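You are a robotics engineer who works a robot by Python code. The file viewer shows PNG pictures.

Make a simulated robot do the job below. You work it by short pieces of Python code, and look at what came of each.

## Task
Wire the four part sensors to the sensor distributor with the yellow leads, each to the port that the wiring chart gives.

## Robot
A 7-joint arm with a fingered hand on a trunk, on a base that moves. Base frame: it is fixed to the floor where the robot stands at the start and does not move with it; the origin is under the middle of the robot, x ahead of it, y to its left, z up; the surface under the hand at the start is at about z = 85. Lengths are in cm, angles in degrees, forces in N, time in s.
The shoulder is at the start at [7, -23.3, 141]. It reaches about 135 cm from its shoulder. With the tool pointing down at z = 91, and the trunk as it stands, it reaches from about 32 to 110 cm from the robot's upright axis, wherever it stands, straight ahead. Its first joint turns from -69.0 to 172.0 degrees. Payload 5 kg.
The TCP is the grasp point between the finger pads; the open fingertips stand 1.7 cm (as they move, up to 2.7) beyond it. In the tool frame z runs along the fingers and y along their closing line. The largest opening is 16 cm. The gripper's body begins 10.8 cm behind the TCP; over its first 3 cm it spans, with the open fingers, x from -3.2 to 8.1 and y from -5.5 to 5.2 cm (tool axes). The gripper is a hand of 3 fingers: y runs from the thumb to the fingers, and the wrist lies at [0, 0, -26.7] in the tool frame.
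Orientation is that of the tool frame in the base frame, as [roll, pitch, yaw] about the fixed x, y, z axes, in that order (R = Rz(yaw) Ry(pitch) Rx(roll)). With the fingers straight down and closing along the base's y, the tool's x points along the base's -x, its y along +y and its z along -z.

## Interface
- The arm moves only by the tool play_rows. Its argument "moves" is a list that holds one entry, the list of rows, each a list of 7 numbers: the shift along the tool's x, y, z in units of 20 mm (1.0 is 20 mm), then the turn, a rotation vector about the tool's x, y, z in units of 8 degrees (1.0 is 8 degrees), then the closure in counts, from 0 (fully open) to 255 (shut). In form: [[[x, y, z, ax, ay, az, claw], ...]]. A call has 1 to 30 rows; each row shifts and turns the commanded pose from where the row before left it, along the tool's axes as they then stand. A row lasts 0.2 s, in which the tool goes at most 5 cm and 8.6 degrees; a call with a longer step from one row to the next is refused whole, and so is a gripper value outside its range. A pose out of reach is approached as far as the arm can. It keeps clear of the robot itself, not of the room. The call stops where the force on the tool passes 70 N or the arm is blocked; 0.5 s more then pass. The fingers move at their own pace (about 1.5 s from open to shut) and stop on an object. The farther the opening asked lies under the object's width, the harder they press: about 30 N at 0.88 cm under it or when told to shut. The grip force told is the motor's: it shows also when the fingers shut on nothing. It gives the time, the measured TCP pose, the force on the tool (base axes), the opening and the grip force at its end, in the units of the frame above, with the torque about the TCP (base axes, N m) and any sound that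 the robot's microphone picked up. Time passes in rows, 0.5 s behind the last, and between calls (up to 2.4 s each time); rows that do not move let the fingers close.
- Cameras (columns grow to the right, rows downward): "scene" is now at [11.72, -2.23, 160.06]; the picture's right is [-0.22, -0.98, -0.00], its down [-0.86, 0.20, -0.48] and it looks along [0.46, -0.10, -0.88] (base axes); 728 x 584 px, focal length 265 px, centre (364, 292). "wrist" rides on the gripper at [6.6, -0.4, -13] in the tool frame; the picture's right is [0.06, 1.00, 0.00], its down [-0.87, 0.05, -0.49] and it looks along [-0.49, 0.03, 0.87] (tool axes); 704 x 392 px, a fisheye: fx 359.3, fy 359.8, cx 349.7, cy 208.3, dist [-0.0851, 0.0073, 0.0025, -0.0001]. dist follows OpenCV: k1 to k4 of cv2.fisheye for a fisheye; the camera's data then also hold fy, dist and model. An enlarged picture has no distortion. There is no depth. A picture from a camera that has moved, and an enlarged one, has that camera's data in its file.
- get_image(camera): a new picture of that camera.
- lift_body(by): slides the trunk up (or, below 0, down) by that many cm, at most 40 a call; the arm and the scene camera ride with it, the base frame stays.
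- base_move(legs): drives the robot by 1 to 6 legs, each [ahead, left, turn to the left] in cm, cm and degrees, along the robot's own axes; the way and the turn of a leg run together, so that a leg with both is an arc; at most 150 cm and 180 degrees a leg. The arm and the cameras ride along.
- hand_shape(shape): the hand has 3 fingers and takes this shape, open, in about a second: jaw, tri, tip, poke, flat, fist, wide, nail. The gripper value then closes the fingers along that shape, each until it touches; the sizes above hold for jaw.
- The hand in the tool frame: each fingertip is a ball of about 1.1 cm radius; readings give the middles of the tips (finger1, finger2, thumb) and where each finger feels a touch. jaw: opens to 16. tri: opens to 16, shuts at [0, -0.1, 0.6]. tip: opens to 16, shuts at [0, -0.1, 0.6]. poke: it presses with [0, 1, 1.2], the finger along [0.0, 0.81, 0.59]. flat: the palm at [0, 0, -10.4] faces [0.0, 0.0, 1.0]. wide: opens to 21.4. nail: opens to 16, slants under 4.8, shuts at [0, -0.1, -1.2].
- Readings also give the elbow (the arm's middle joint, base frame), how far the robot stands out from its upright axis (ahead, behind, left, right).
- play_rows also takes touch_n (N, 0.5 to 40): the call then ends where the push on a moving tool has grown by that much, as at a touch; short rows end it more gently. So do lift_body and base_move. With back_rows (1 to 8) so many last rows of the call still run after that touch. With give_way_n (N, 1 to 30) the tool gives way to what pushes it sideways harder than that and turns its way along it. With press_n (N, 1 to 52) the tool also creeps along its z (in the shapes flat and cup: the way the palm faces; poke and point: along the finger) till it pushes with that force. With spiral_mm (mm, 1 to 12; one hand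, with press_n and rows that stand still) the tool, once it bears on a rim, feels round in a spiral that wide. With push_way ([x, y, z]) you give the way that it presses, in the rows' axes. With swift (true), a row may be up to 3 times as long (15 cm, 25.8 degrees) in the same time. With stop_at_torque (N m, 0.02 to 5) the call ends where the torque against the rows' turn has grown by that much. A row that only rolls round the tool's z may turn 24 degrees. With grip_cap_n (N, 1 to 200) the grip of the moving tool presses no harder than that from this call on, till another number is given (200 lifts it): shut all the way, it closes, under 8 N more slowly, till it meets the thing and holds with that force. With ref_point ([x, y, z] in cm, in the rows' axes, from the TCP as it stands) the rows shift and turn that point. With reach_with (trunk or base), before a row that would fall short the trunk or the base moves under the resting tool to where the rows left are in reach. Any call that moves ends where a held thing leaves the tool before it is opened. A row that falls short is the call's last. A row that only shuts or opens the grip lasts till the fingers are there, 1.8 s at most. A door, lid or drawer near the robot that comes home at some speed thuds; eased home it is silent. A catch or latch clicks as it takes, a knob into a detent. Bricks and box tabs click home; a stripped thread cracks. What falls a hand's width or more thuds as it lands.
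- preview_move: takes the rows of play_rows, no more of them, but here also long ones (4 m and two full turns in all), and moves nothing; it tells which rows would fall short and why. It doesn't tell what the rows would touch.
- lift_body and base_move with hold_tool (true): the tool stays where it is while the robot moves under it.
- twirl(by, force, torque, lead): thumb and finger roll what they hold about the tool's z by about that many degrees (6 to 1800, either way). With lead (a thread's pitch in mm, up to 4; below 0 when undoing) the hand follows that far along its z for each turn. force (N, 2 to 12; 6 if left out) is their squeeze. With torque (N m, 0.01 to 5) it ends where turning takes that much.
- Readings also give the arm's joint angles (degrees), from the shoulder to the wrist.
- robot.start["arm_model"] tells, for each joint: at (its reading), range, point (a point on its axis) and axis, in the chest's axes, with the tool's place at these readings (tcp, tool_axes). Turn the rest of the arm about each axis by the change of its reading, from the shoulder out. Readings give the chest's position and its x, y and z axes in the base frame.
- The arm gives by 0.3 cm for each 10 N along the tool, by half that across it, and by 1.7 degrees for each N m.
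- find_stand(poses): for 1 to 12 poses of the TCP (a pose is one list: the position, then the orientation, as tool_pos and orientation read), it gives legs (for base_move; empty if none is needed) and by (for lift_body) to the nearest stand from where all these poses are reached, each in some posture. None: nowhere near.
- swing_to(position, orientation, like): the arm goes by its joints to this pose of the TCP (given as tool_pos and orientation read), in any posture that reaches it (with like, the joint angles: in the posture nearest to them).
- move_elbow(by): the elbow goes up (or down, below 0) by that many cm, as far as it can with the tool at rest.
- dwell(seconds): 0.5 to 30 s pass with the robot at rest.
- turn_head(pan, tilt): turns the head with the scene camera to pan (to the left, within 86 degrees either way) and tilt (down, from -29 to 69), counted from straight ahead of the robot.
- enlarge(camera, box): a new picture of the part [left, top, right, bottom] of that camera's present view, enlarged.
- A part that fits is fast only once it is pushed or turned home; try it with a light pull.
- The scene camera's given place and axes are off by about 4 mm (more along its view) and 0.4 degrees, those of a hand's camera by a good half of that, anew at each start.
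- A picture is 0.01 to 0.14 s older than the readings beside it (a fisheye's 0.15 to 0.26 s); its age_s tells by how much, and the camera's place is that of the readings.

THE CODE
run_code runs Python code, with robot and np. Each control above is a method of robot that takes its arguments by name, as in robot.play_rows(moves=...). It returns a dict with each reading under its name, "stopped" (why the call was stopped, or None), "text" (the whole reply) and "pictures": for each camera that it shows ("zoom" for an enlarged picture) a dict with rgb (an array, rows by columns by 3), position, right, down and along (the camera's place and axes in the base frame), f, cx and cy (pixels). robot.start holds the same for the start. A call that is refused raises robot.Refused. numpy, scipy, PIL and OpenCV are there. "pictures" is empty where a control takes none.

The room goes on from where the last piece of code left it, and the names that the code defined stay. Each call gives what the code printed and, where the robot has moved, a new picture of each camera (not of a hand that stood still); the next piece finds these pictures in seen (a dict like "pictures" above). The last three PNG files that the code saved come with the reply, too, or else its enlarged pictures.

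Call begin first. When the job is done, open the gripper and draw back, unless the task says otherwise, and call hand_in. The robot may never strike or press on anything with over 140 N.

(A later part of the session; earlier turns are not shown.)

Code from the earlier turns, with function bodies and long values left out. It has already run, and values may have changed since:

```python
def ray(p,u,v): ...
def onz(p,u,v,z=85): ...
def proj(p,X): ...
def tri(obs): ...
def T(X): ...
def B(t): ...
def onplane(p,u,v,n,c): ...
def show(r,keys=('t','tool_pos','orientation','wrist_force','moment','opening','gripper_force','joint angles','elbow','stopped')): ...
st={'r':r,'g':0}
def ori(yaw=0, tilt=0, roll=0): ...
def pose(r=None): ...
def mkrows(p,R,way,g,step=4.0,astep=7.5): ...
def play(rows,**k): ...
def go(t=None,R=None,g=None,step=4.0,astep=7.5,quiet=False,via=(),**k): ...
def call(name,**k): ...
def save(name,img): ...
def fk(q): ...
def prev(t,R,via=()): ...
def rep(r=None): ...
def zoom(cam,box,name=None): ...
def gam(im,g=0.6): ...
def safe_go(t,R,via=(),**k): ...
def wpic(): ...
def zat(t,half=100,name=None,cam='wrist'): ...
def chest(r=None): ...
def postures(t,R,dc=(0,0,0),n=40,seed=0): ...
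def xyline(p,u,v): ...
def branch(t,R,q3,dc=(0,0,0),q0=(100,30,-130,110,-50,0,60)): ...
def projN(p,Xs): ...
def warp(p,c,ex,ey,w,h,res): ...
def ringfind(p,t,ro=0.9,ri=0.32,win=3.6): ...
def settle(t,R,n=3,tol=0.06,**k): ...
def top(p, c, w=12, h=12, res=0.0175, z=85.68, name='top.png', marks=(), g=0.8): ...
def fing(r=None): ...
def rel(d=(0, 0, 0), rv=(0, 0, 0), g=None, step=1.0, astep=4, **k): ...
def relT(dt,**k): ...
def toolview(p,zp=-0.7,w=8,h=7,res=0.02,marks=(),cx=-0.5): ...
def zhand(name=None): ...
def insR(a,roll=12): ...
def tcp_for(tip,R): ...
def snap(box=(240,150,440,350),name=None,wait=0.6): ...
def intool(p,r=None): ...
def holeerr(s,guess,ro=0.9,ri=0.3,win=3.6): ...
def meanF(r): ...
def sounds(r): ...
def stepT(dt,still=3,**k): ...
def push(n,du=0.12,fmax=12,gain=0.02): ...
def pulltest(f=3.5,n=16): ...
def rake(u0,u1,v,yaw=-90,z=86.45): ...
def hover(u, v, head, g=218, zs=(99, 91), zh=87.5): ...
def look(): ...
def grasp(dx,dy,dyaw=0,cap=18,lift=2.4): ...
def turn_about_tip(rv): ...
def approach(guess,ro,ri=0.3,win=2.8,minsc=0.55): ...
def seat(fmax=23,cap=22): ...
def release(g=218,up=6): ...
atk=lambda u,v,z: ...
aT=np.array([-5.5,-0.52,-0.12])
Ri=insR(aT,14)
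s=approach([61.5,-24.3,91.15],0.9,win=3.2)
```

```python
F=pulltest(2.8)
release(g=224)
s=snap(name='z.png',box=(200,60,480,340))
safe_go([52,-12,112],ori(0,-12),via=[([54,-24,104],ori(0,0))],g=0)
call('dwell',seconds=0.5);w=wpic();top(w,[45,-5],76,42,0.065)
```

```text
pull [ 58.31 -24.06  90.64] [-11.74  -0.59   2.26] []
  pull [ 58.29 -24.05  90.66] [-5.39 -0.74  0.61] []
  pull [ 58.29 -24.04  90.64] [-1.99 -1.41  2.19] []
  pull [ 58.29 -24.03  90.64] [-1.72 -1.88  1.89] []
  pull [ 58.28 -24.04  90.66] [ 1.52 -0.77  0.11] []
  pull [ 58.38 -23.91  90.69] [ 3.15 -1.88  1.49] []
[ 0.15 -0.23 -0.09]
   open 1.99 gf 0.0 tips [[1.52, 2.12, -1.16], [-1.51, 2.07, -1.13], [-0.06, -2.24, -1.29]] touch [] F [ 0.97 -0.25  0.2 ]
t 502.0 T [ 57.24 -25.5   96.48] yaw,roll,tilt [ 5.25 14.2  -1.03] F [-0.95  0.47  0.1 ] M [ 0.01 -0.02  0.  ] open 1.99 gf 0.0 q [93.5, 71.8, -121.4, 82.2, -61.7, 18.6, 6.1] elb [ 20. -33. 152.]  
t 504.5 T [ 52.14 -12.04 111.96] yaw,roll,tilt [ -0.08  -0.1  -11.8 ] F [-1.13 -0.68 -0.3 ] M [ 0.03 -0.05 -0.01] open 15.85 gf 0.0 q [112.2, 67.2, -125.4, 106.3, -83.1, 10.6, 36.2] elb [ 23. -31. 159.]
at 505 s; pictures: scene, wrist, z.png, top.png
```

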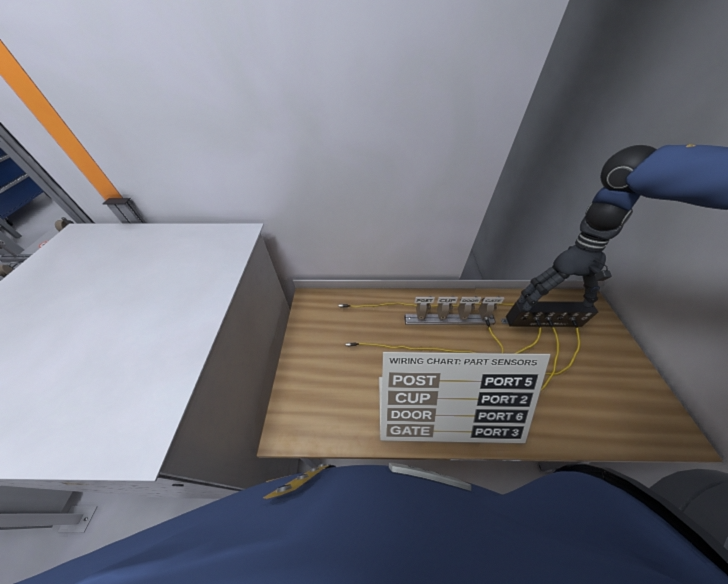

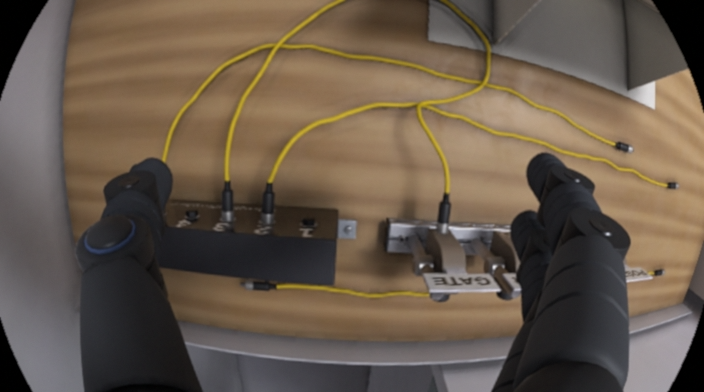

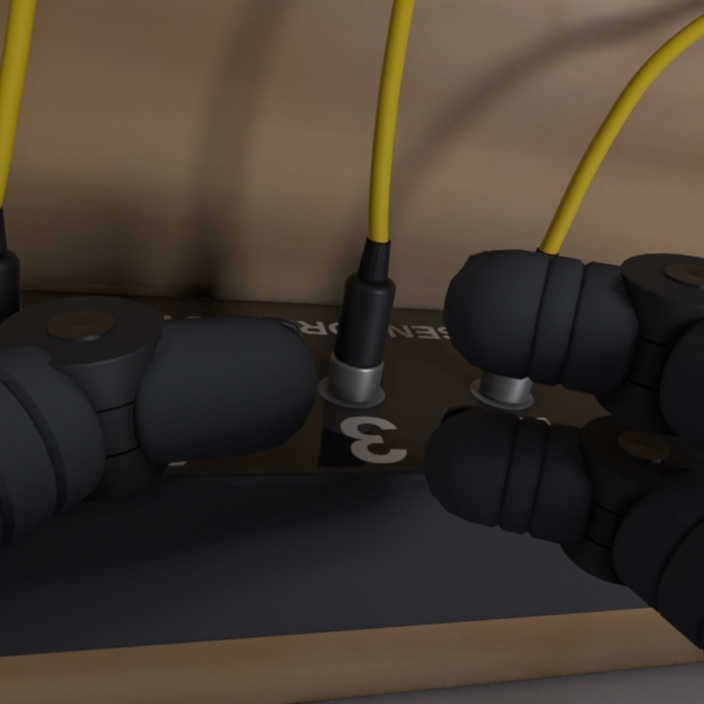

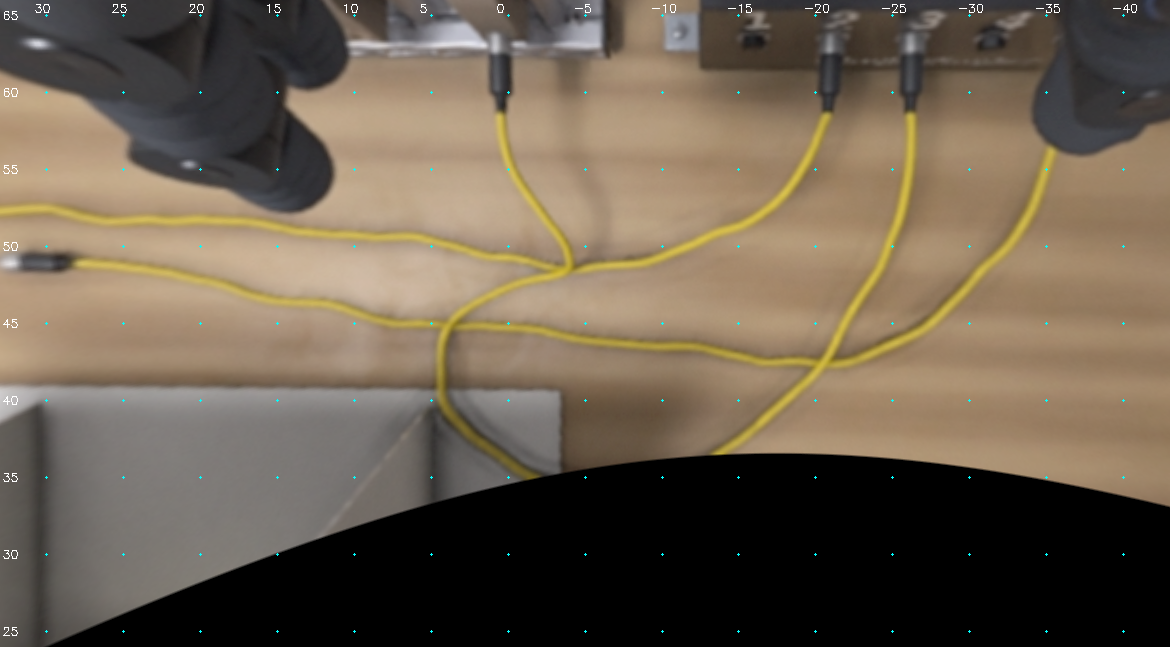

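```python
safe_go([55,40,108],ori(70,0),via=[([54,10,112],ori(10,0))],g=218)
s=hover(52.75,50.1,94)
```

```text
t 509.1 T [ 54.62  40.   107.8 ] yaw,roll,tilt [70.3 -0.1  0.2] F [0.42 0.28 0.5 ] M [-0.01  0.05  0.01] open 2.26 gf 0.0 q [102.0, 22.6, -116.1, 117.1, -66.0, 0.0, 21.9] elb [ 51.   1. 162.]  
t 510.4 T [52.9  47.05 99.24] yaw,roll,tilt [96.9  0.4 -0.4] F [-0.92 -0.38  0.2 ] M [ 0.03 -0.03  0.  ] open 2.26 gf 0.1 q [96.2, 13.0, -120.2, 111.0, -61.3, -4.2, -1.4] elb [ 54.  10. 157.]  
   open 2.26 gf 0.1 tips [[1.49, 2.17, -1.15], [-1.5, 2.14, -1.23], [-0.03, -2.46, -1.38]] touch [] F [-0.67  0.05 -0.1 ]
t 514.6 T [52.78 47.46 91.08] yaw,roll,tilt [96.7  0.  -0.1] F [ 0.21 -0.24 -0.1 ] M [ 0.03 -0.02  0.01] open 2.26 gf 0.1 q [89.2, 11.3, -123.3, 105.3, -57.9, -9.5, -5.0] elb [ 55.  12. 151.]  
t 516.5 T [52.86 47.27 87.57] yaw,roll,tilt [97.3  0.  -0. ] F [ 0.58 -0.09 -0.5 ] M [0.01 0.05 0.  ] open 2.26 gf 0.1 q [86.5, 10.9, -124.4, 102.8, -56.4, -10.9, -7.5] elb [ 55.  13. 148.]
at 517 s; pictures: scene, wrist, top.png
```

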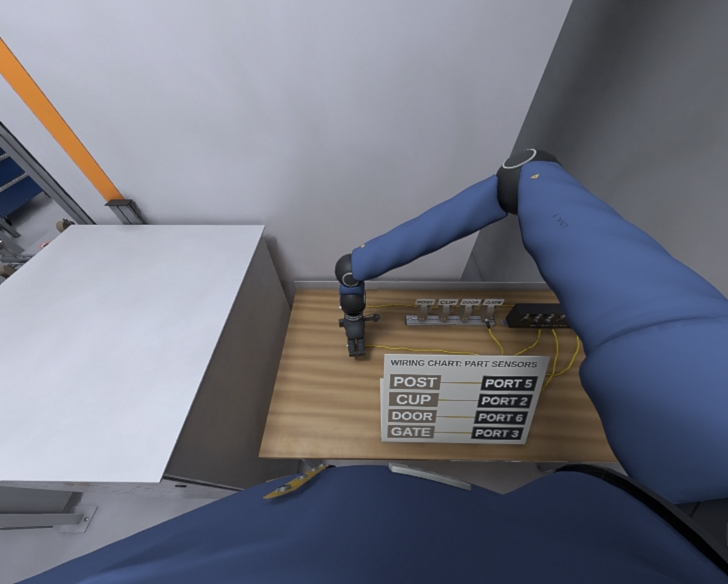

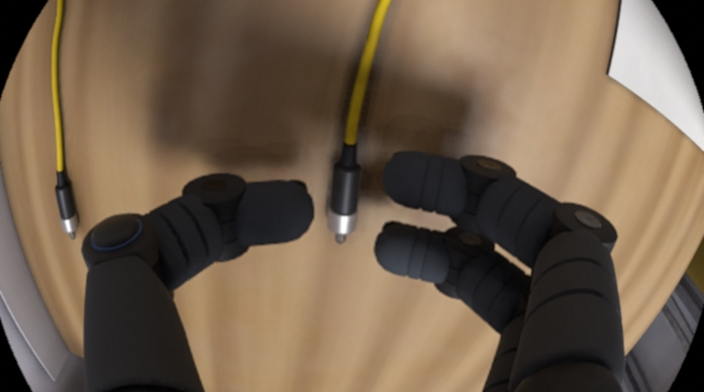

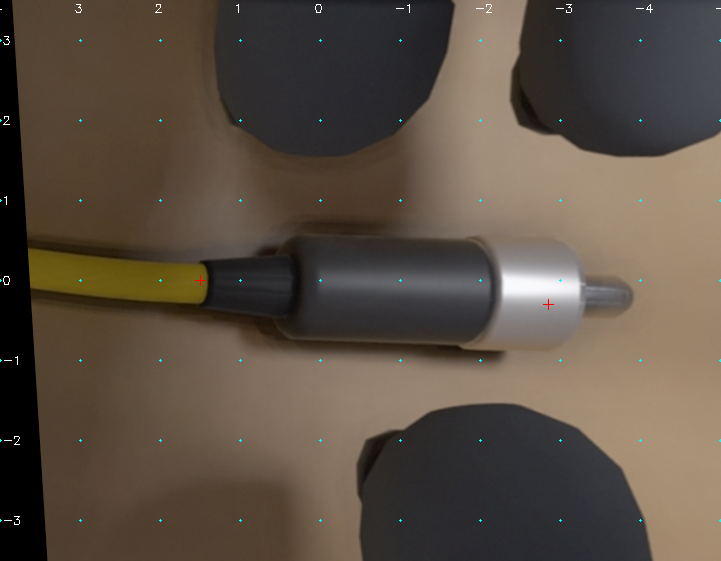

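```python
s=grasp(-0.17,0.03)
```

```text
t 520.6 T [52.71 47.37 84.87] yaw,roll,tilt [97.3  0.  -0. ] F [-0.83  1.5   1.4 ] M [-0.02  0.01  0.01] open 2.28 gf 0.1 q [84.5, 10.2, -125.5, 100.4, -54.9, -11.8, -8.9] elb [ 54.  13. 146.] STOP stopped in row 6: the force on the tool changed by as much as was asked; the commanded pose now lies on the row's line, as far along as the tool got
   open 2.28 gf 0.1 tips [[1.49, 2.17, -1.15], [-1.5, 2.14, -1.23], [-0.03, -2.46, -1.38]] touch ['touch: [[1.47, 1.97, -0.08], -, -]'] F [-0.83  1.5   1.4 ]
   open 0.59 gf 4.9 tips [[1.55, 1.32, -1.2], [-1.42, 1.3, -1.26], [-0.05, -1.61, -1.32]] touch ['touch: [[1.51, 0.71, -0.63], [-1.63, 0.77, -0.72], [-0.16, -0.63, -1.0]]'] F [0.07 0.35 3.9 ]
t 524.1 T [52.92 47.35 87.18] yaw,roll,tilt [97.3  0.  -0. ] F [-0.41 -1.36 -0.7 ] M [-0.01  0.01  0.03] open 0.57 gf 5.0 q [86.1, 10.9, -124.4, 102.2, -56.3, -11.1, -7.9] elb [ 54.  12. 147.]  
   open 0.57 gf 5.0 tips [[1.56, 1.32, -1.17], [-1.53, 1.31, -1.12], [-0.05, -1.61, -1.32]] touch ['touch: [[1.59, 0.45, -0.78], [-1.62, 0.41, -0.87], [-0.14, -0.72, -0.99]]'] F [-0.41 -1.36 -0.7 ]
   open 0.4 gf 18.1 tips [[1.48, 1.21, -1.18], [-1.49, 1.16, -1.19], [-0.01, -1.46, -1.4]] touch ['touch: [[1.49, 0.45, -0.82], [-1.6, 0.37, -1.01], [-0.15, -0.65, -0.95]]'] F [ 0.04 -0.09 -0.4 ]
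at 526 s; pictures: scene, wrist, top.png
```

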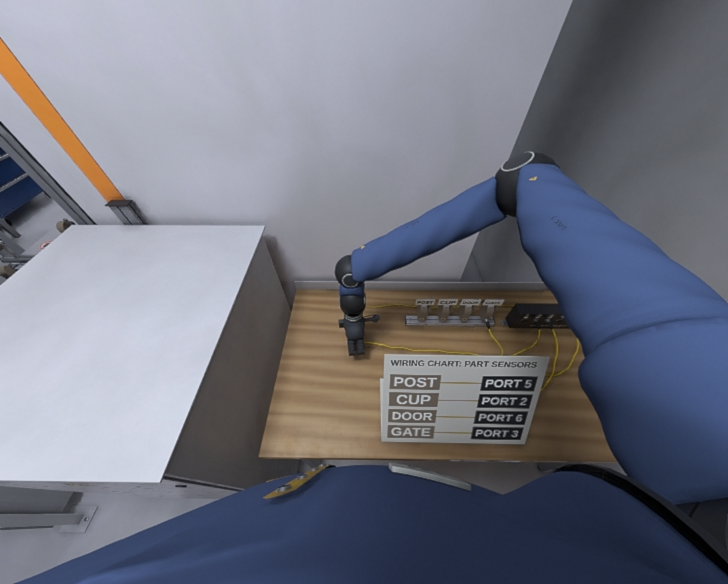

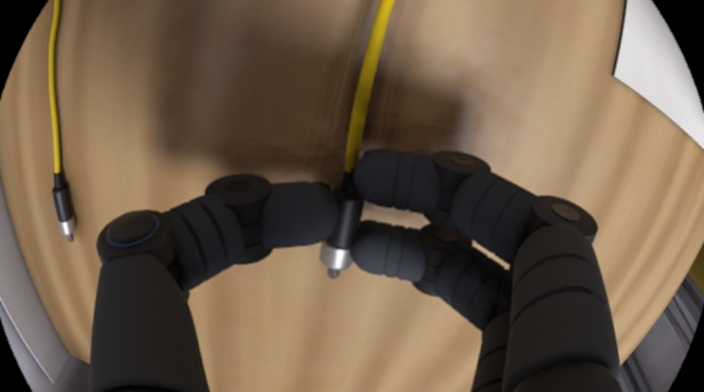

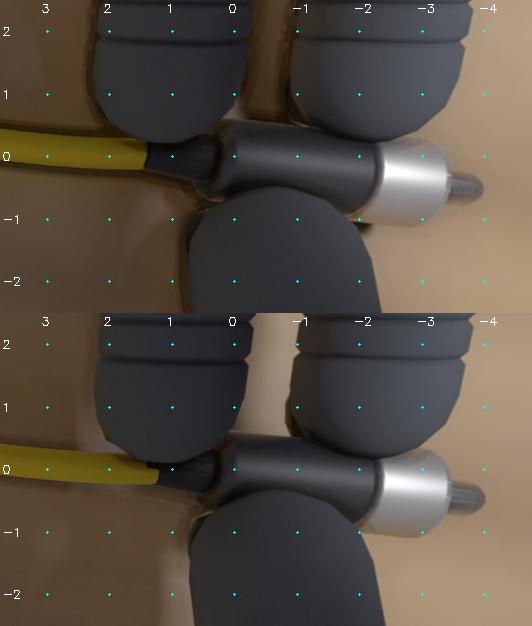

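```python
safe_go([54,6,106],ori(30,0),via=[([54,41,99],ori(90,0))],step=2,astep=5);fing()
safe_go([52,13,97],ori(3,0),step=1.5,astep=5);fing()
tipT=np.array([-3.93,-0.47,-0.85]);aT=np.array([-5.5,-0.55,-0.2])
Ri=insR(aT,0)
safe_go(tcp_for([58.6,14.65,91.3],Ri),Ri,step=1.0,astep=4);fing()
s=snap(name='z.png');save('top.png',toolview(s['t'],zp=-0.72,res=0.016,w=8.5,h=5))
e,sc=holeerr(s,[61.5,14.65,91.2],0.7,0.3,2.8)
```

```text
t 531.8 T [ 53.92   5.73 106.09] yaw,roll,tilt [29.9 -0.1  0.1] F [0.26 0.43 0.6 ] M [-0.02  0.   -0.01] open 0.39 gf 17.6 q [104.6, 57.4, -124.6, 119.3, -66.9, -4.2, 28.9] elb [ 32. -26. 160.]  
   open 0.39 gf 17.6 tips [[1.48, 1.21, -1.18], [-1.49, 1.16, -1.19], [0.04, -1.42, -1.32]] touch ['touch: [[1.48, 0.47, -0.83], [-1.58, 0.39, -1.02], [-0.14, -0.61, -0.99]]'] F [0.26 0.43 0.6 ]
t 533.9 T [52.08 13.6  96.94] yaw,roll,tilt [ 3.5  0.  -0.3] F [ 0.11  0.26 -0.7 ] M [-0.   -0.02 -0.04] open 0.39 gf 18.1 q [94.0, 49.2, -123.9, 118.1, -61.3, -11.8, 61.9] elb [ 38. -21. 154.]  
   open 0.39 gf 18.1 tips [[1.48, 1.21, -1.18], [-1.49, 1.16, -1.19], [0.04, -1.42, -1.32]] touch ['touch: [[1.39, 0.39, -0.83], [-1.63, 0.38, -1.01], [-0.03, -0.67, -1.02]]'] F [ 0.11  0.26 -0.7 ]
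t 535.7 T [54.52 14.44 90.36] yaw,roll,tilt [ 5.49  0.4  -1.9 ] F [-0.48 -0.41  0.2 ] M [ 0.03 -0.02  0.  ] open 0.32 gf 12.1 q [87.4, 45.0, -123.7, 109.1, -57.4, -11.3, 55.7] elb [ 41. -18. 150.]  
   open 0.32 gf 12.1 tips [[1.52, 1.13, -1.05], [-1.5, 1.12, -1.15], [-0.03, -1.42, -1.35]] touch ['touch: [[1.47, 0.38, -0.7], [-1.58, 0.39, -1.03], [-0.07, -0.62, -1.0]]'] F [-0.48 -0.41  0.2 ]
hole [61.5  14.55 91.44] score 0.73 tip [58.7  14.4  91.13] err [2.8  0.15 0.31]
at 536 s; pictures: scene, wrist, z.png, top.png
```

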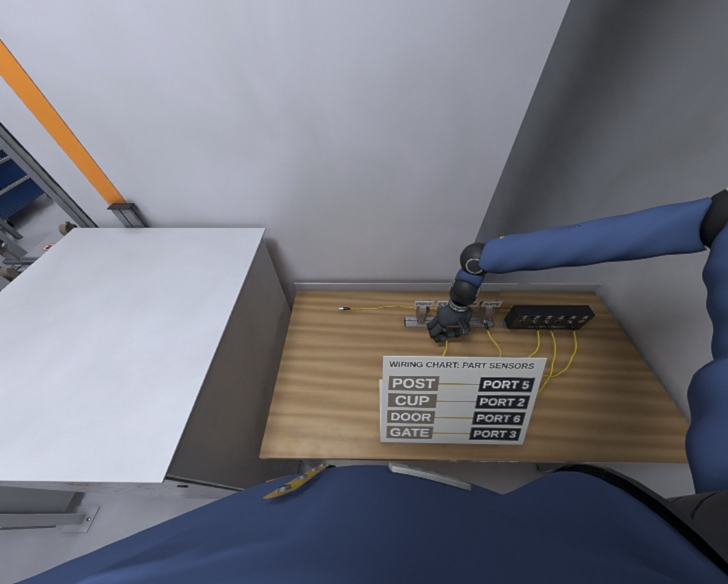

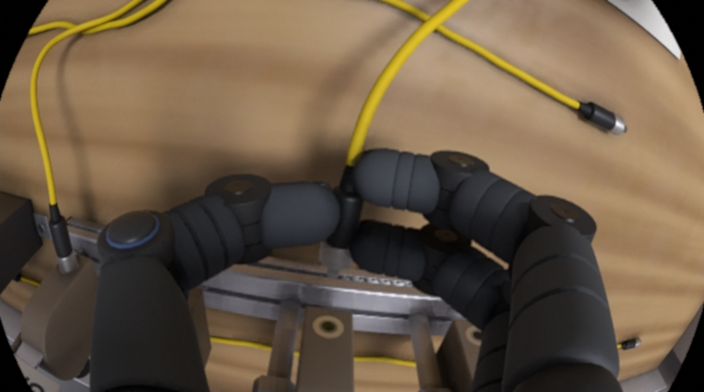

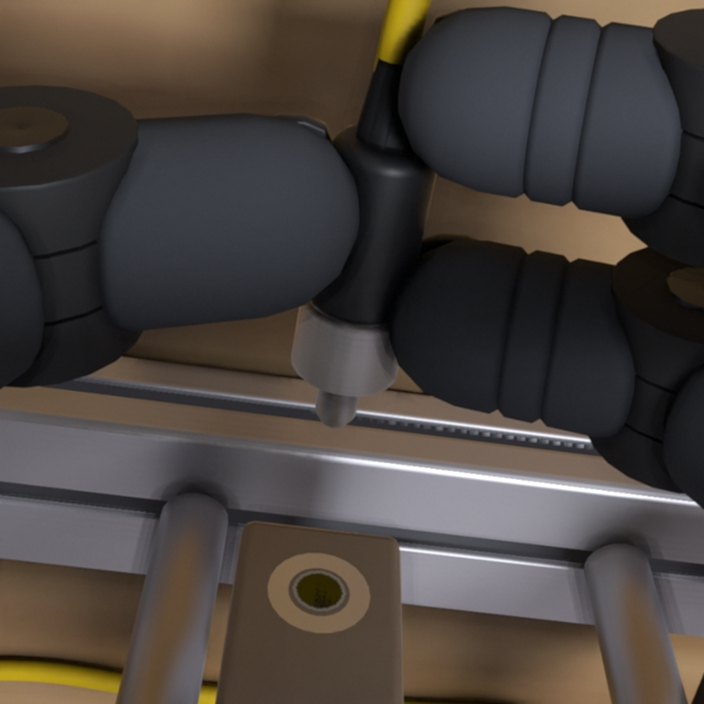

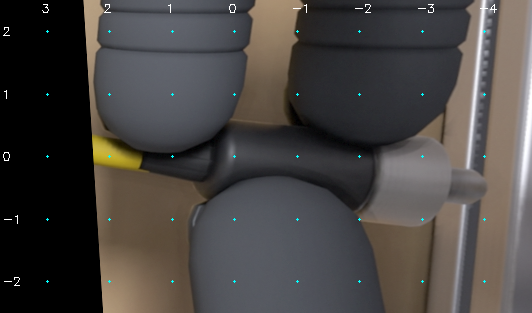

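```python
tipT=np.array([-3.87,-0.48,-0.82])
play([[0,0,0,0,0,0,255]]*3,grip_cap_n=18);fing()
s=approach([61.6,14.6,91.25],0.7)
```

```text
open 0.31 gf 12.9 tips [[1.52, 1.13, -1.05], [-1.5, 1.12, -1.15], [-0.03, -1.42, -1.35]] touch ['touch: [[1.47, 0.36, -0.73], [-1.56, 0.43, -1.04], [-0.15, -0.61, -0.99]]'] F [-0.15 -0.17 -0.9 ]
hole [61.6  14.56 91.41] score 0.71 tip [58.63 14.38 91.11] err [2.97 0.18 0.3 ]
hole [61.6  14.56 90.97] score 0.67 tip [60.09 14.61 91.24] err [ 1.51 -0.05 -0.27]
t 543.3 T [57.95 14.64 90.33] yaw,roll,tilt [ 5.49  0.5  -1.7 ] F [-0.84  0.2   0.1 ] M [ 0.   -0.03 -0.01] open 0.23 gf 16.0 q [87.2, 43.5, -122.5, 105.1, -57.8, -9.2, 53.8] elb [ 42. -17. 150.] STOP stopped in row 12: the force on the tool changed by as much as was asked; the commanded pose now lies on the row's line, as far along as the tool got
   open 0.23 gf 16.0 tips [[1.48, 1.11, -1.17], [-1.5, 1.12, -1.15], [0.0, -1.43, -1.32]] touch ['touch: [[1.58, 0.42, -0.44], [-1.64, 0.34, -0.87], [-0.2, -0.68, -0.64]]'] F [-0.84  0.2   0.1 ]
tip [61.74 14.53 91.05] tip px [335.01 423.07]
at 544 s; pictures: scene, wrist, z0.png, z.png
```

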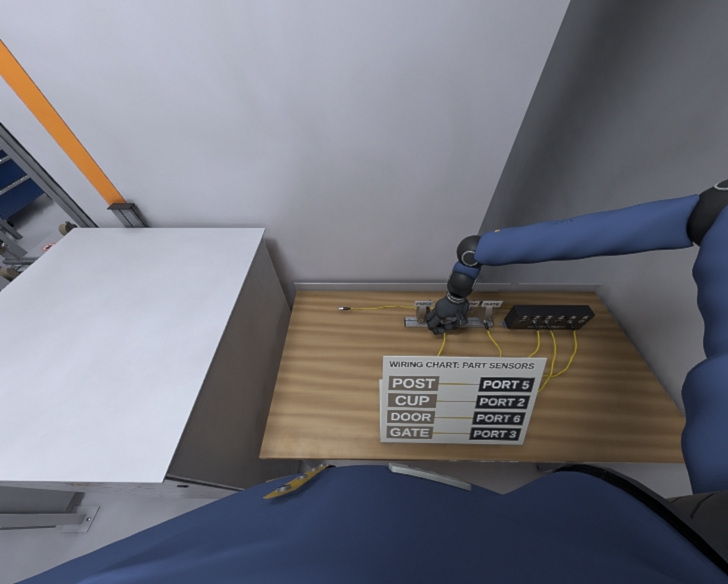

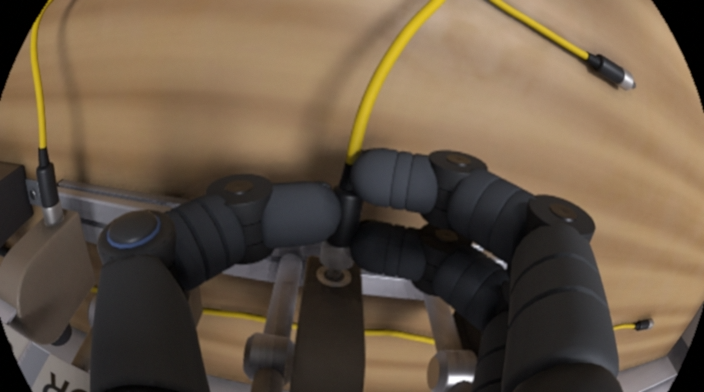

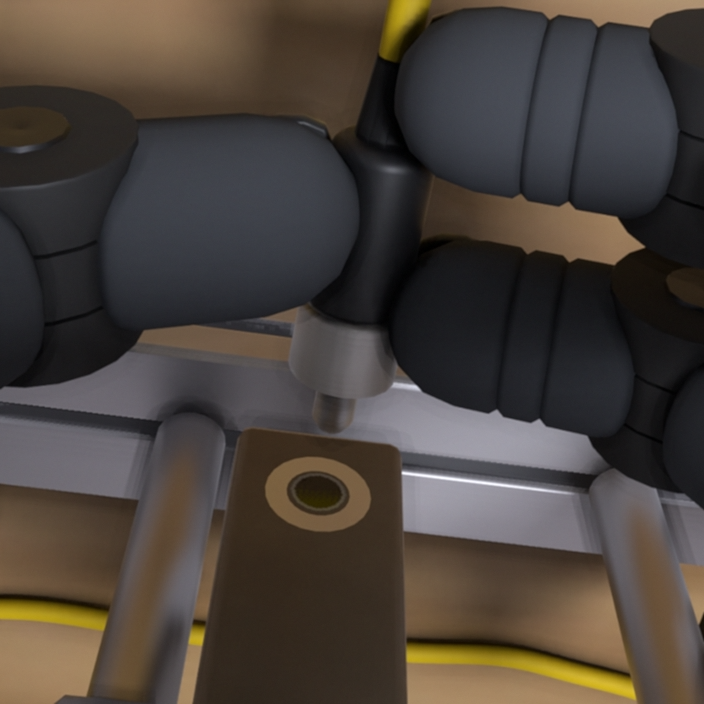

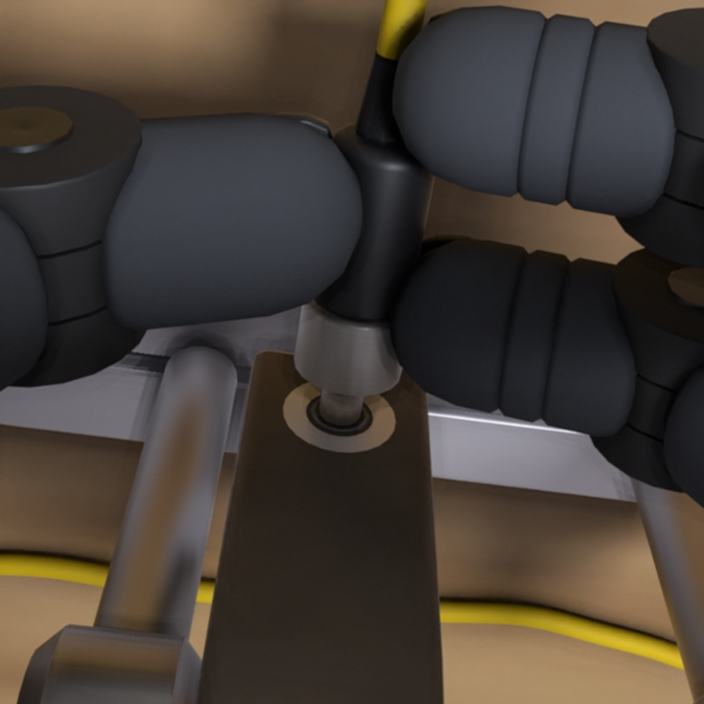

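```python
ok=seat()
```

```text
0.13 T [57.95 14.64 90.35] F [-2.73  0.36 -0.39] open 0.15 touch [[1.49, 0.34, -0.39], [-1.59, 0.36, -0.91], [-0.29, -0.65, -0.71]] [] 
0.26 T [57.92 14.59 90.42] F [-5.41  0.98 -0.4 ] open 0.15 touch [[1.48, 0.26, -0.34], [-1.65, 0.49, -0.88], [-0.16, -0.68, -0.76]] [] 
0.39 T [57.95 14.64 90.39] F [-7.29  0.55 -0.19] open 0.15 touch [[1.49, 0.29, -0.39], [-1.61, 0.5, -0.84], [-0.21, -0.56, -0.75]] [] 
0.52 T [57.97 14.62 90.44] F [-7.73  0.86 -1.15] open 0.15 touch [[1.61, 0.3, -0.38], [-1.55, 0.45, -0.94], [-0.17, -0.62, -0.69]] [] 
0.65 T [58.06 14.57 90.43] F [-10.83   1.19   0.29] open 0.15 touch [[1.56, 0.36, -0.45], [-1.67, 0.47, -0.85], [-0.19, -0.58, -0.69]] [] 
0.78 T [58.1  14.58 90.42] F [-13.06   0.75   0.74] open 0.14 touch [[1.43, 0.31, -0.42], [-1.61, 0.59, -0.9], [-0.21, -0.64, -0.66]] [] 
0.91 T [58.09 14.65 90.27] F [-15.78  -0.68   1.35] open 0.14 touch [[1.5, 0.28, -0.24], [-1.48, 0.43, -0.93], [-0.24, -0.59, -0.74]] [] 
1.04 T [58.43 14.67 90.42] F [-13.16  -1.64   0.87] open 0.12 touch [[1.47, 0.33, -0.41], [-1.64, 0.4, -0.83], [-0.18, -0.62, -0.69]] [] 
1.17 T [58.44 14.68 90.42] F [-13.11  -1.21   0.66] open 0.12 touch [[1.45, 0.27, -0.43], [-1.54, 0.39, -0.84], [-0.24, -0.58, -0.8]] [] 
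1.3 T [58.55 14.76 90.48] F [-14.76  -0.5    2.12] open 0.12 touch [[1.5, 0.32, -0.42], [-1.5, 0.41, -0.88], [-0.21, -0.54, -0.72]] ['heard: snap'] 
0.12 T [58.57 14.74 90.51] F [-15.72   0.25   0.41] open 0.11 touch [[1.5, 0.3, -0.48], [-1.53, 0.41, -0.87], [-0.18, -0.6, -0.67]] [] 
0.24 T [58.59 14.75 90.51] F [-18.79  -0.57   1.54] open 0.11 touch [[1.5, 0.34, -0.37], [-1.48, 0.34, -0.82], [-0.19, -0.59, -0.78]] [] 
True [62.51 14.46 91.18]
at 558 s; pictures: scene, wrist, z.png
```

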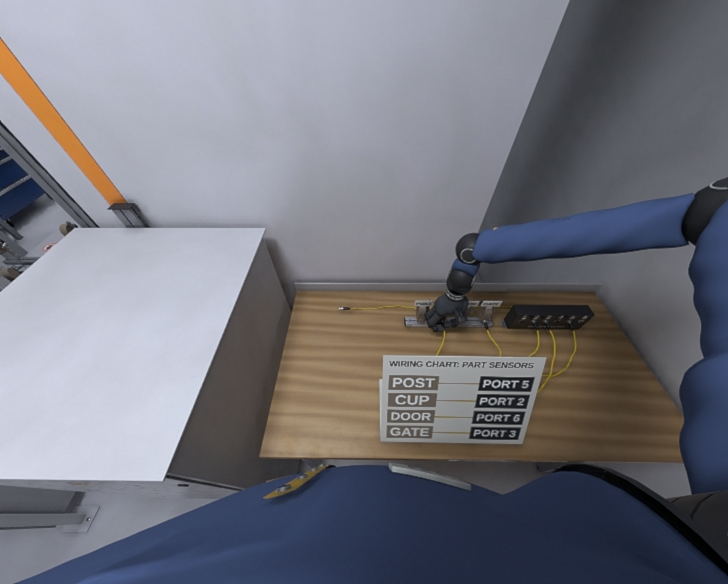

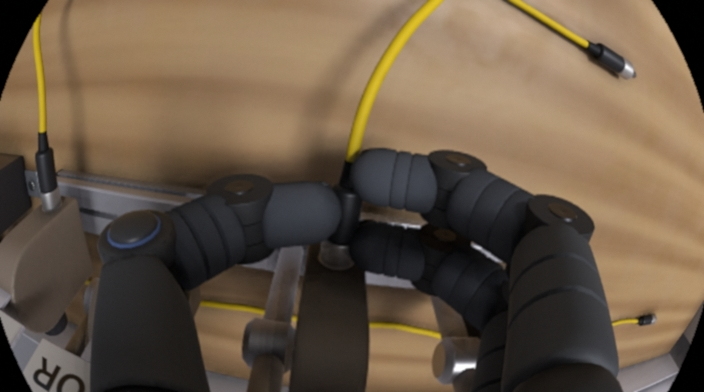

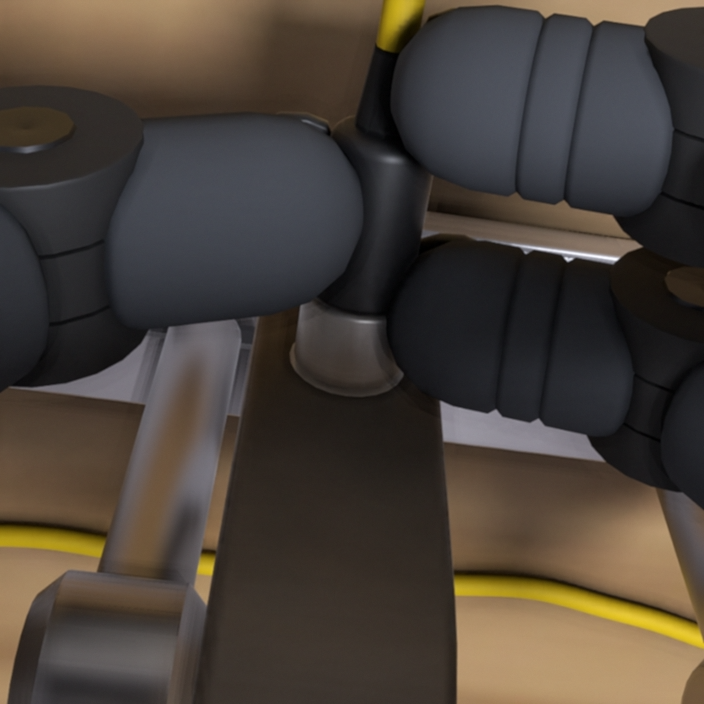

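```python
F=pulltest(2.8)
release(g=220)
s=snap(name='z.png',box=(200,60,480,340))
safe_go([51,28,104],ori(90,0),via=[([53,16,103],ori(10,0))],g=150)
call('dwell',seconds=0.5);w=wpic();top(w,[49,26],30,22,0.035)
```

```text
pull [58.59 14.76 90.52] [-14.53   0.06   2.31] []
  pull [58.51 14.63 90.49] [-6.66  0.48  0.54] []
  pull [58.53 14.72 90.48] [-0.85 -1.43 -1.97] []
  pull [58.52 14.72 90.48] [ 2.37 -0.84 -1.61] []
  pull [58.5  14.71 90.5 ] [ 5.02 -0.81 -1.9 ] []
[ 1.44 -0.43 -1.99]
   open 2.14 gf 0.0 tips [[1.51, 2.25, -1.15], [-1.45, 2.26, -1.07], [-0.01, -2.38, -1.3]] touch [] F [-0.09 -0.04 -0.2 ]
t 569.2 T [57.25 14.65 96.66] yaw,roll,tilt [ 5.49  0.4  -1.7 ] F [ 1.14 -0.4  -1.  ] M [ 0.03 -0.02  0.01] open 2.14 gf 0.1 q [90.8, 45.8, -120.3, 109.7, -62.3, -7.8, 56.2] elb [ 41. -18. 154.]  
t 572.7 T [ 51.04  28.09 103.88] yaw,roll,tilt [90.2  0.2 -0.1] F [ 0.03  0.45 -0.6 ] M [ 0.   -0.03 -0.01] open 6.57 gf 0.0 q [97.8, 34.8, -120.3, 122.4, -64.9, -8.0, -5.9] elb [ 47. -10. 159.]
at 573 s; pictures: scene, wrist, z.png, top.png
```

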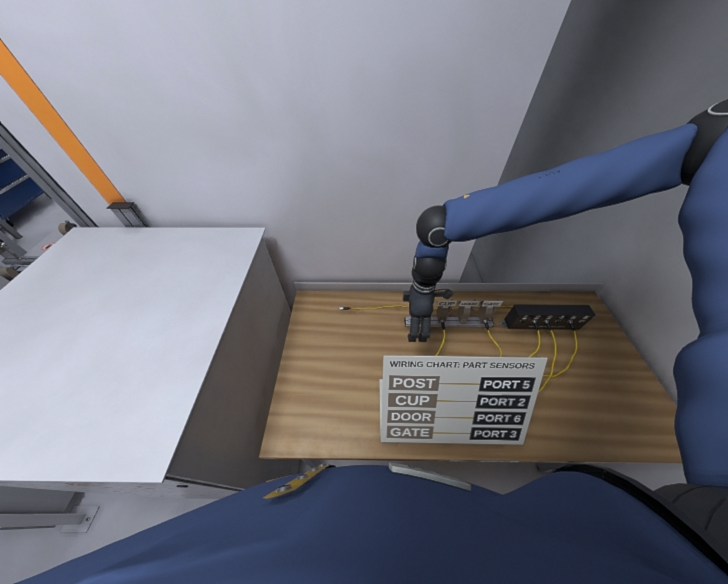

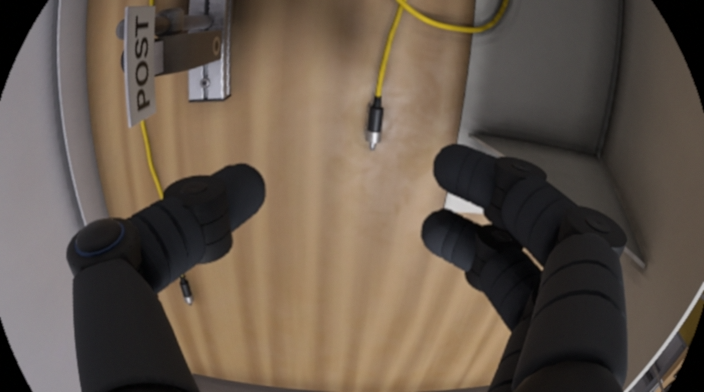

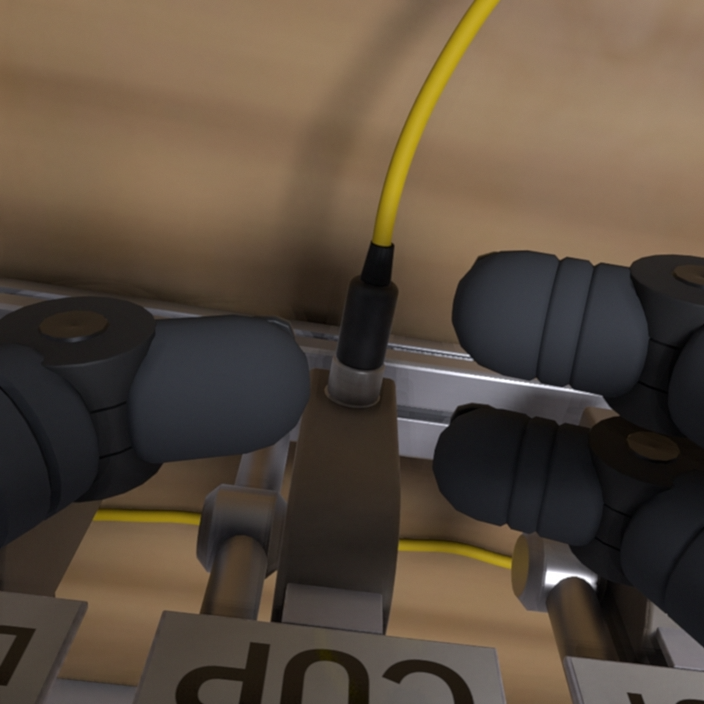

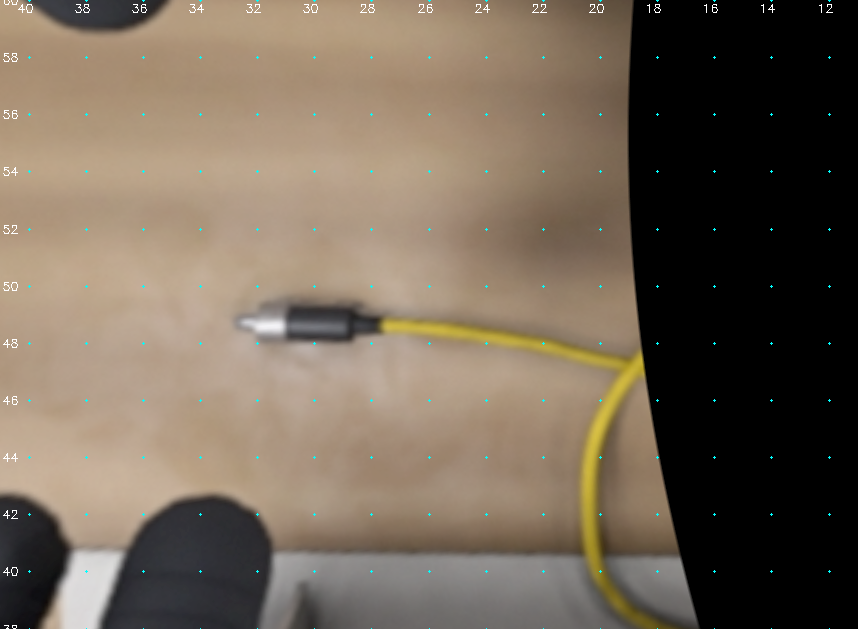

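```python
play([[0,0,0,0,0,0,218]])
s=hover(48.75,31.85,89)
```

```text
t 576.3 T [48.57 28.89 98.83] yaw,roll,tilt [91.7  0.   0.1] F [ 0.43 -0.26 -0.1 ] M [-0.01 -0.03  0.  ] open 2.26 gf 0.1 q [93.1, 33.6, -121.5, 122.5, -63.0, -13.5, -6.7] elb [ 48.  -9. 155.]  
   open 2.26 gf 0.2 tips [[1.58, 2.23, -1.24], [-1.48, 2.17, -1.14], [0.01, -2.36, -1.27]] touch [] F [-0.43  0.26  0.  ]
t 580.1 T [48.55 29.11 91.22] yaw,roll,tilt [92.1 -0.1  0.1] F [-0.75  0.23  0.2 ] M [ 0.01  0.   -0.01] open 2.26 gf 0.1 q [86.5, 32.0, -123.6, 116.6, -58.7, -18.2, -11.5] elb [ 48.  -7. 149.]  
t 582.1 T [48.72 28.91 87.5 ] yaw,roll,tilt [92.1 -0.1  0.1] F [-0.14 -0.71 -0.3 ] M [ 0.04 -0.04 -0.03] open 2.26 gf 0.0 q [83.4, 31.7, -124.2, 113.6, -56.7, -19.9, -14.1] elb [ 48.  -7. 147.]
at 583 s; pictures: scene, wrist, top.png
```

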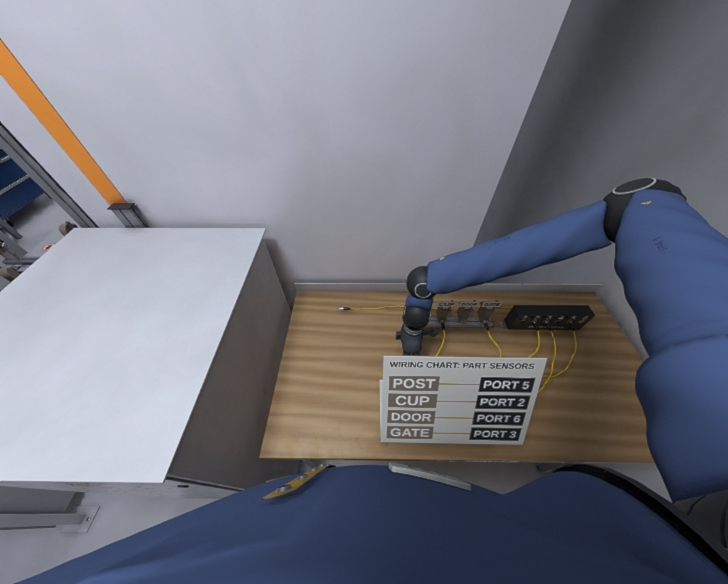

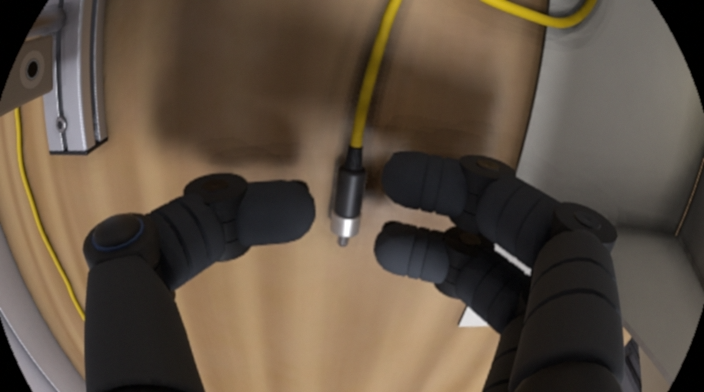

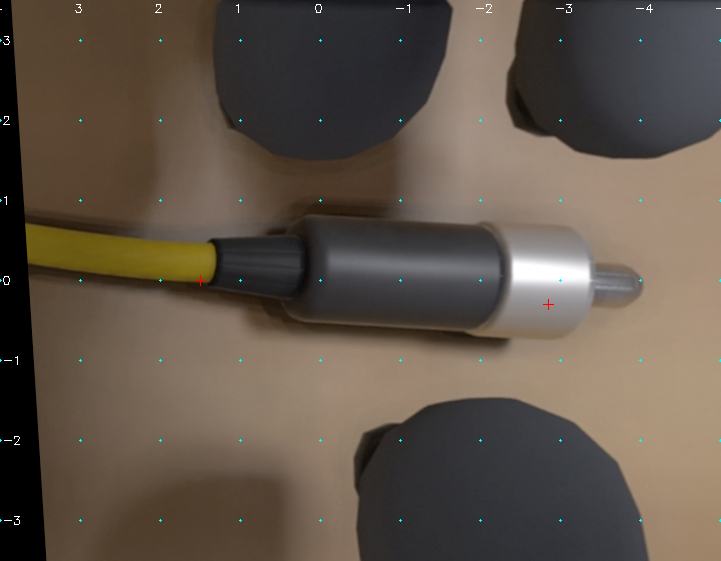

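```python
s=grasp(-0.33,0.2)
```

```text
t 586.8 T [48.56 29.1  84.86] yaw,roll,tilt [92.1 -0.1  0.1] F [-0.1 -0.8  1.6] M [-0.04  0.02  0.01] open 2.28 gf 0.1 q [82.1, 30.6, -125.3, 111.9, -54.9, -20.5, -14.8] elb [ 48.  -6. 145.] STOP stopped in row 6: the force on the tool changed by as much as was asked; the commanded pose now lies on the row's line, as far along as the tool got
   open 2.28 gf 0.1 tips [[1.58, 2.23, -1.24], [-1.48, 2.17, -1.14], [0.01, -2.36, -1.27]] touch ['touch: [-, [-1.36, 1.89, -0.17], [0.02, -2.34, -0.13]]'] F [-0.1 -0.8  1.6]
   open 0.71 gf 5.5 tips [[1.52, 1.15, -1.22], [-1.5, 1.31, -1.22], [0.03, -1.76, -1.43]] touch ['touch: [[1.53, 0.79, -0.45], [-1.46, 0.75, -0.61], [-0.11, -0.71, -1.12]]'] F [-0.52 -0.32  4.6 ]
t 590.4 T [48.47 29.16 87.19] yaw,roll,tilt [92.1 -0.2  0.2] F [ 0.12  1.02 -1.  ] M [-0.03 -0.01  0.02] open 0.66 gf 4.8 q [83.6, 31.3, -124.5, 113.9, -56.5, -20.0, -13.5] elb [ 48.  -7. 146.]  
   open 0.66 gf 4.8 tips [[1.52, 1.15, -1.22], [-1.5, 1.31, -1.22], [0.03, -1.76, -1.43]] touch ['touch: [[1.45, 0.37, -0.94], [-1.4, 0.4, -0.9], [-0.03, -0.69, -1.18]]'] F [ 0.12  1.02 -1.  ]
   open 0.44 gf 18.0 tips [[1.54, 1.13, -1.19], [-1.46, 1.16, -1.09], [0.01, -1.47, -1.36]] touch ['touch: [[1.49, 0.34, -0.81], [-1.55, 0.44, -0.99], [-0.17, -0.57, -1.07]]'] F [0.78 0.21 0.1 ]
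at 593 s; pictures: scene, wrist, top.png
```

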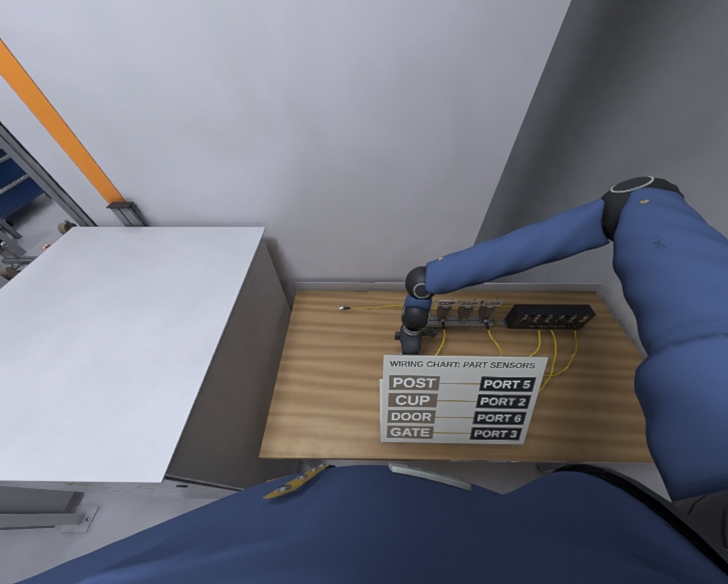

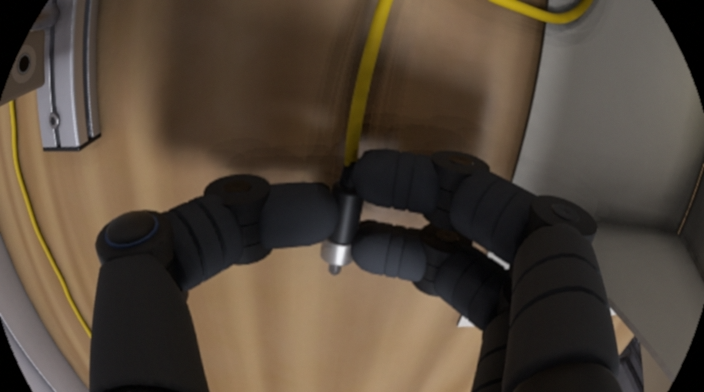

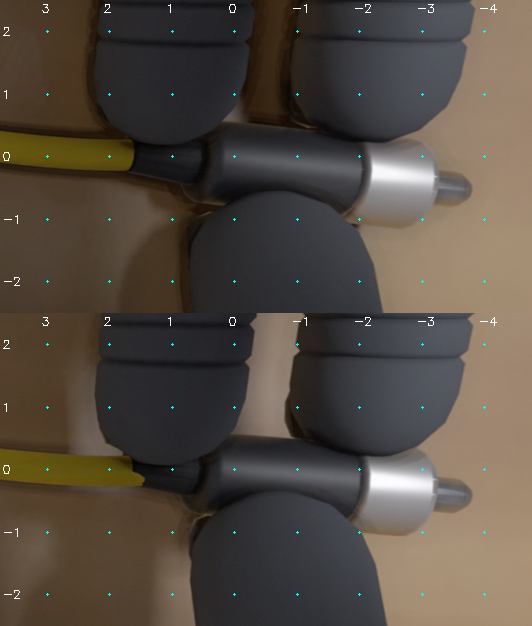

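```python
safe_go([50.5,24,94],ori(5,0),via=[([49.5,27,92],ori(80,0))],step=1.2,astep=5);fing()
tipT=np.array([-3.7,-0.43,-0.84]);aT=np.array([-5.5,-0.43,-0.17])
Ri=insR(aT,0)
safe_go(tcp_for([58.6,22.6,91.3],Ri),Ri,step=0.8,astep=4,touch_n=5);fing()
s=snap(name='z.png');save('top.png',toolview(s['t'],zp=-0.72,res=0.016,w=8.5,h=5))
e,sc=holeerr(s,[61.55,22.6,91.2],0.7,0.3,2.8);print(meanF(st['r']))
zoom('scene',[380,280,620,400],'s.png')
```

```text
t 597.2 T [50.56 24.19 93.82] yaw,roll,tilt [ 5.1 -0.1 -0.2] F [-0.2 -0.3  0. ] M [0.   0.02 0.04] open 0.39 gf 17.7 q [84.8, 40.1, -115.2, 117.7, -66.3, -16.7, 70.1] elb [ 44. -14. 147.]  
   open 0.39 gf 17.7 tips [[1.54, 1.13, -1.19], [-1.46, 1.16, -1.09], [0.01, -1.47, -1.36]] touch ['touch: [[1.48, 0.29, -0.64], [-1.5, 0.49, -1.03], [-0.14, -0.71, -0.96]]'] F [-0.2 -0.3  0. ]
t 600.0 T [54.68 22.46 90.61] yaw,roll,tilt [ 4.7  0.2 -1.2] F [-0.01 -0.76  0.1 ] M [ 0.01  0.01 -0.01] open 0.39 gf 17.6 q [84.2, 39.6, -116.1, 110.4, -63.7, -13.3, 64.0] elb [ 44. -13. 146.]  
   open 0.39 gf 17.6 tips [[1.54, 1.13, -1.19], [-1.46, 1.16, -1.09], [0.01, -1.47, -1.36]] touch ['touch: [[1.5, 0.3, -0.61], [-1.49, 0.54, -1.04], [-0.07, -0.62, -0.96]]'] F [-0.01 -0.76  0.1 ]
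hole [61.55 22.54 91.22] score 0.7 tip [58.5  22.47 91.38] err [ 3.05  0.07 -0.16]
[-0.25  0.13 -0.22]
at 601 s; pictures: scene, wrist, z.png, top.png, s.png
```

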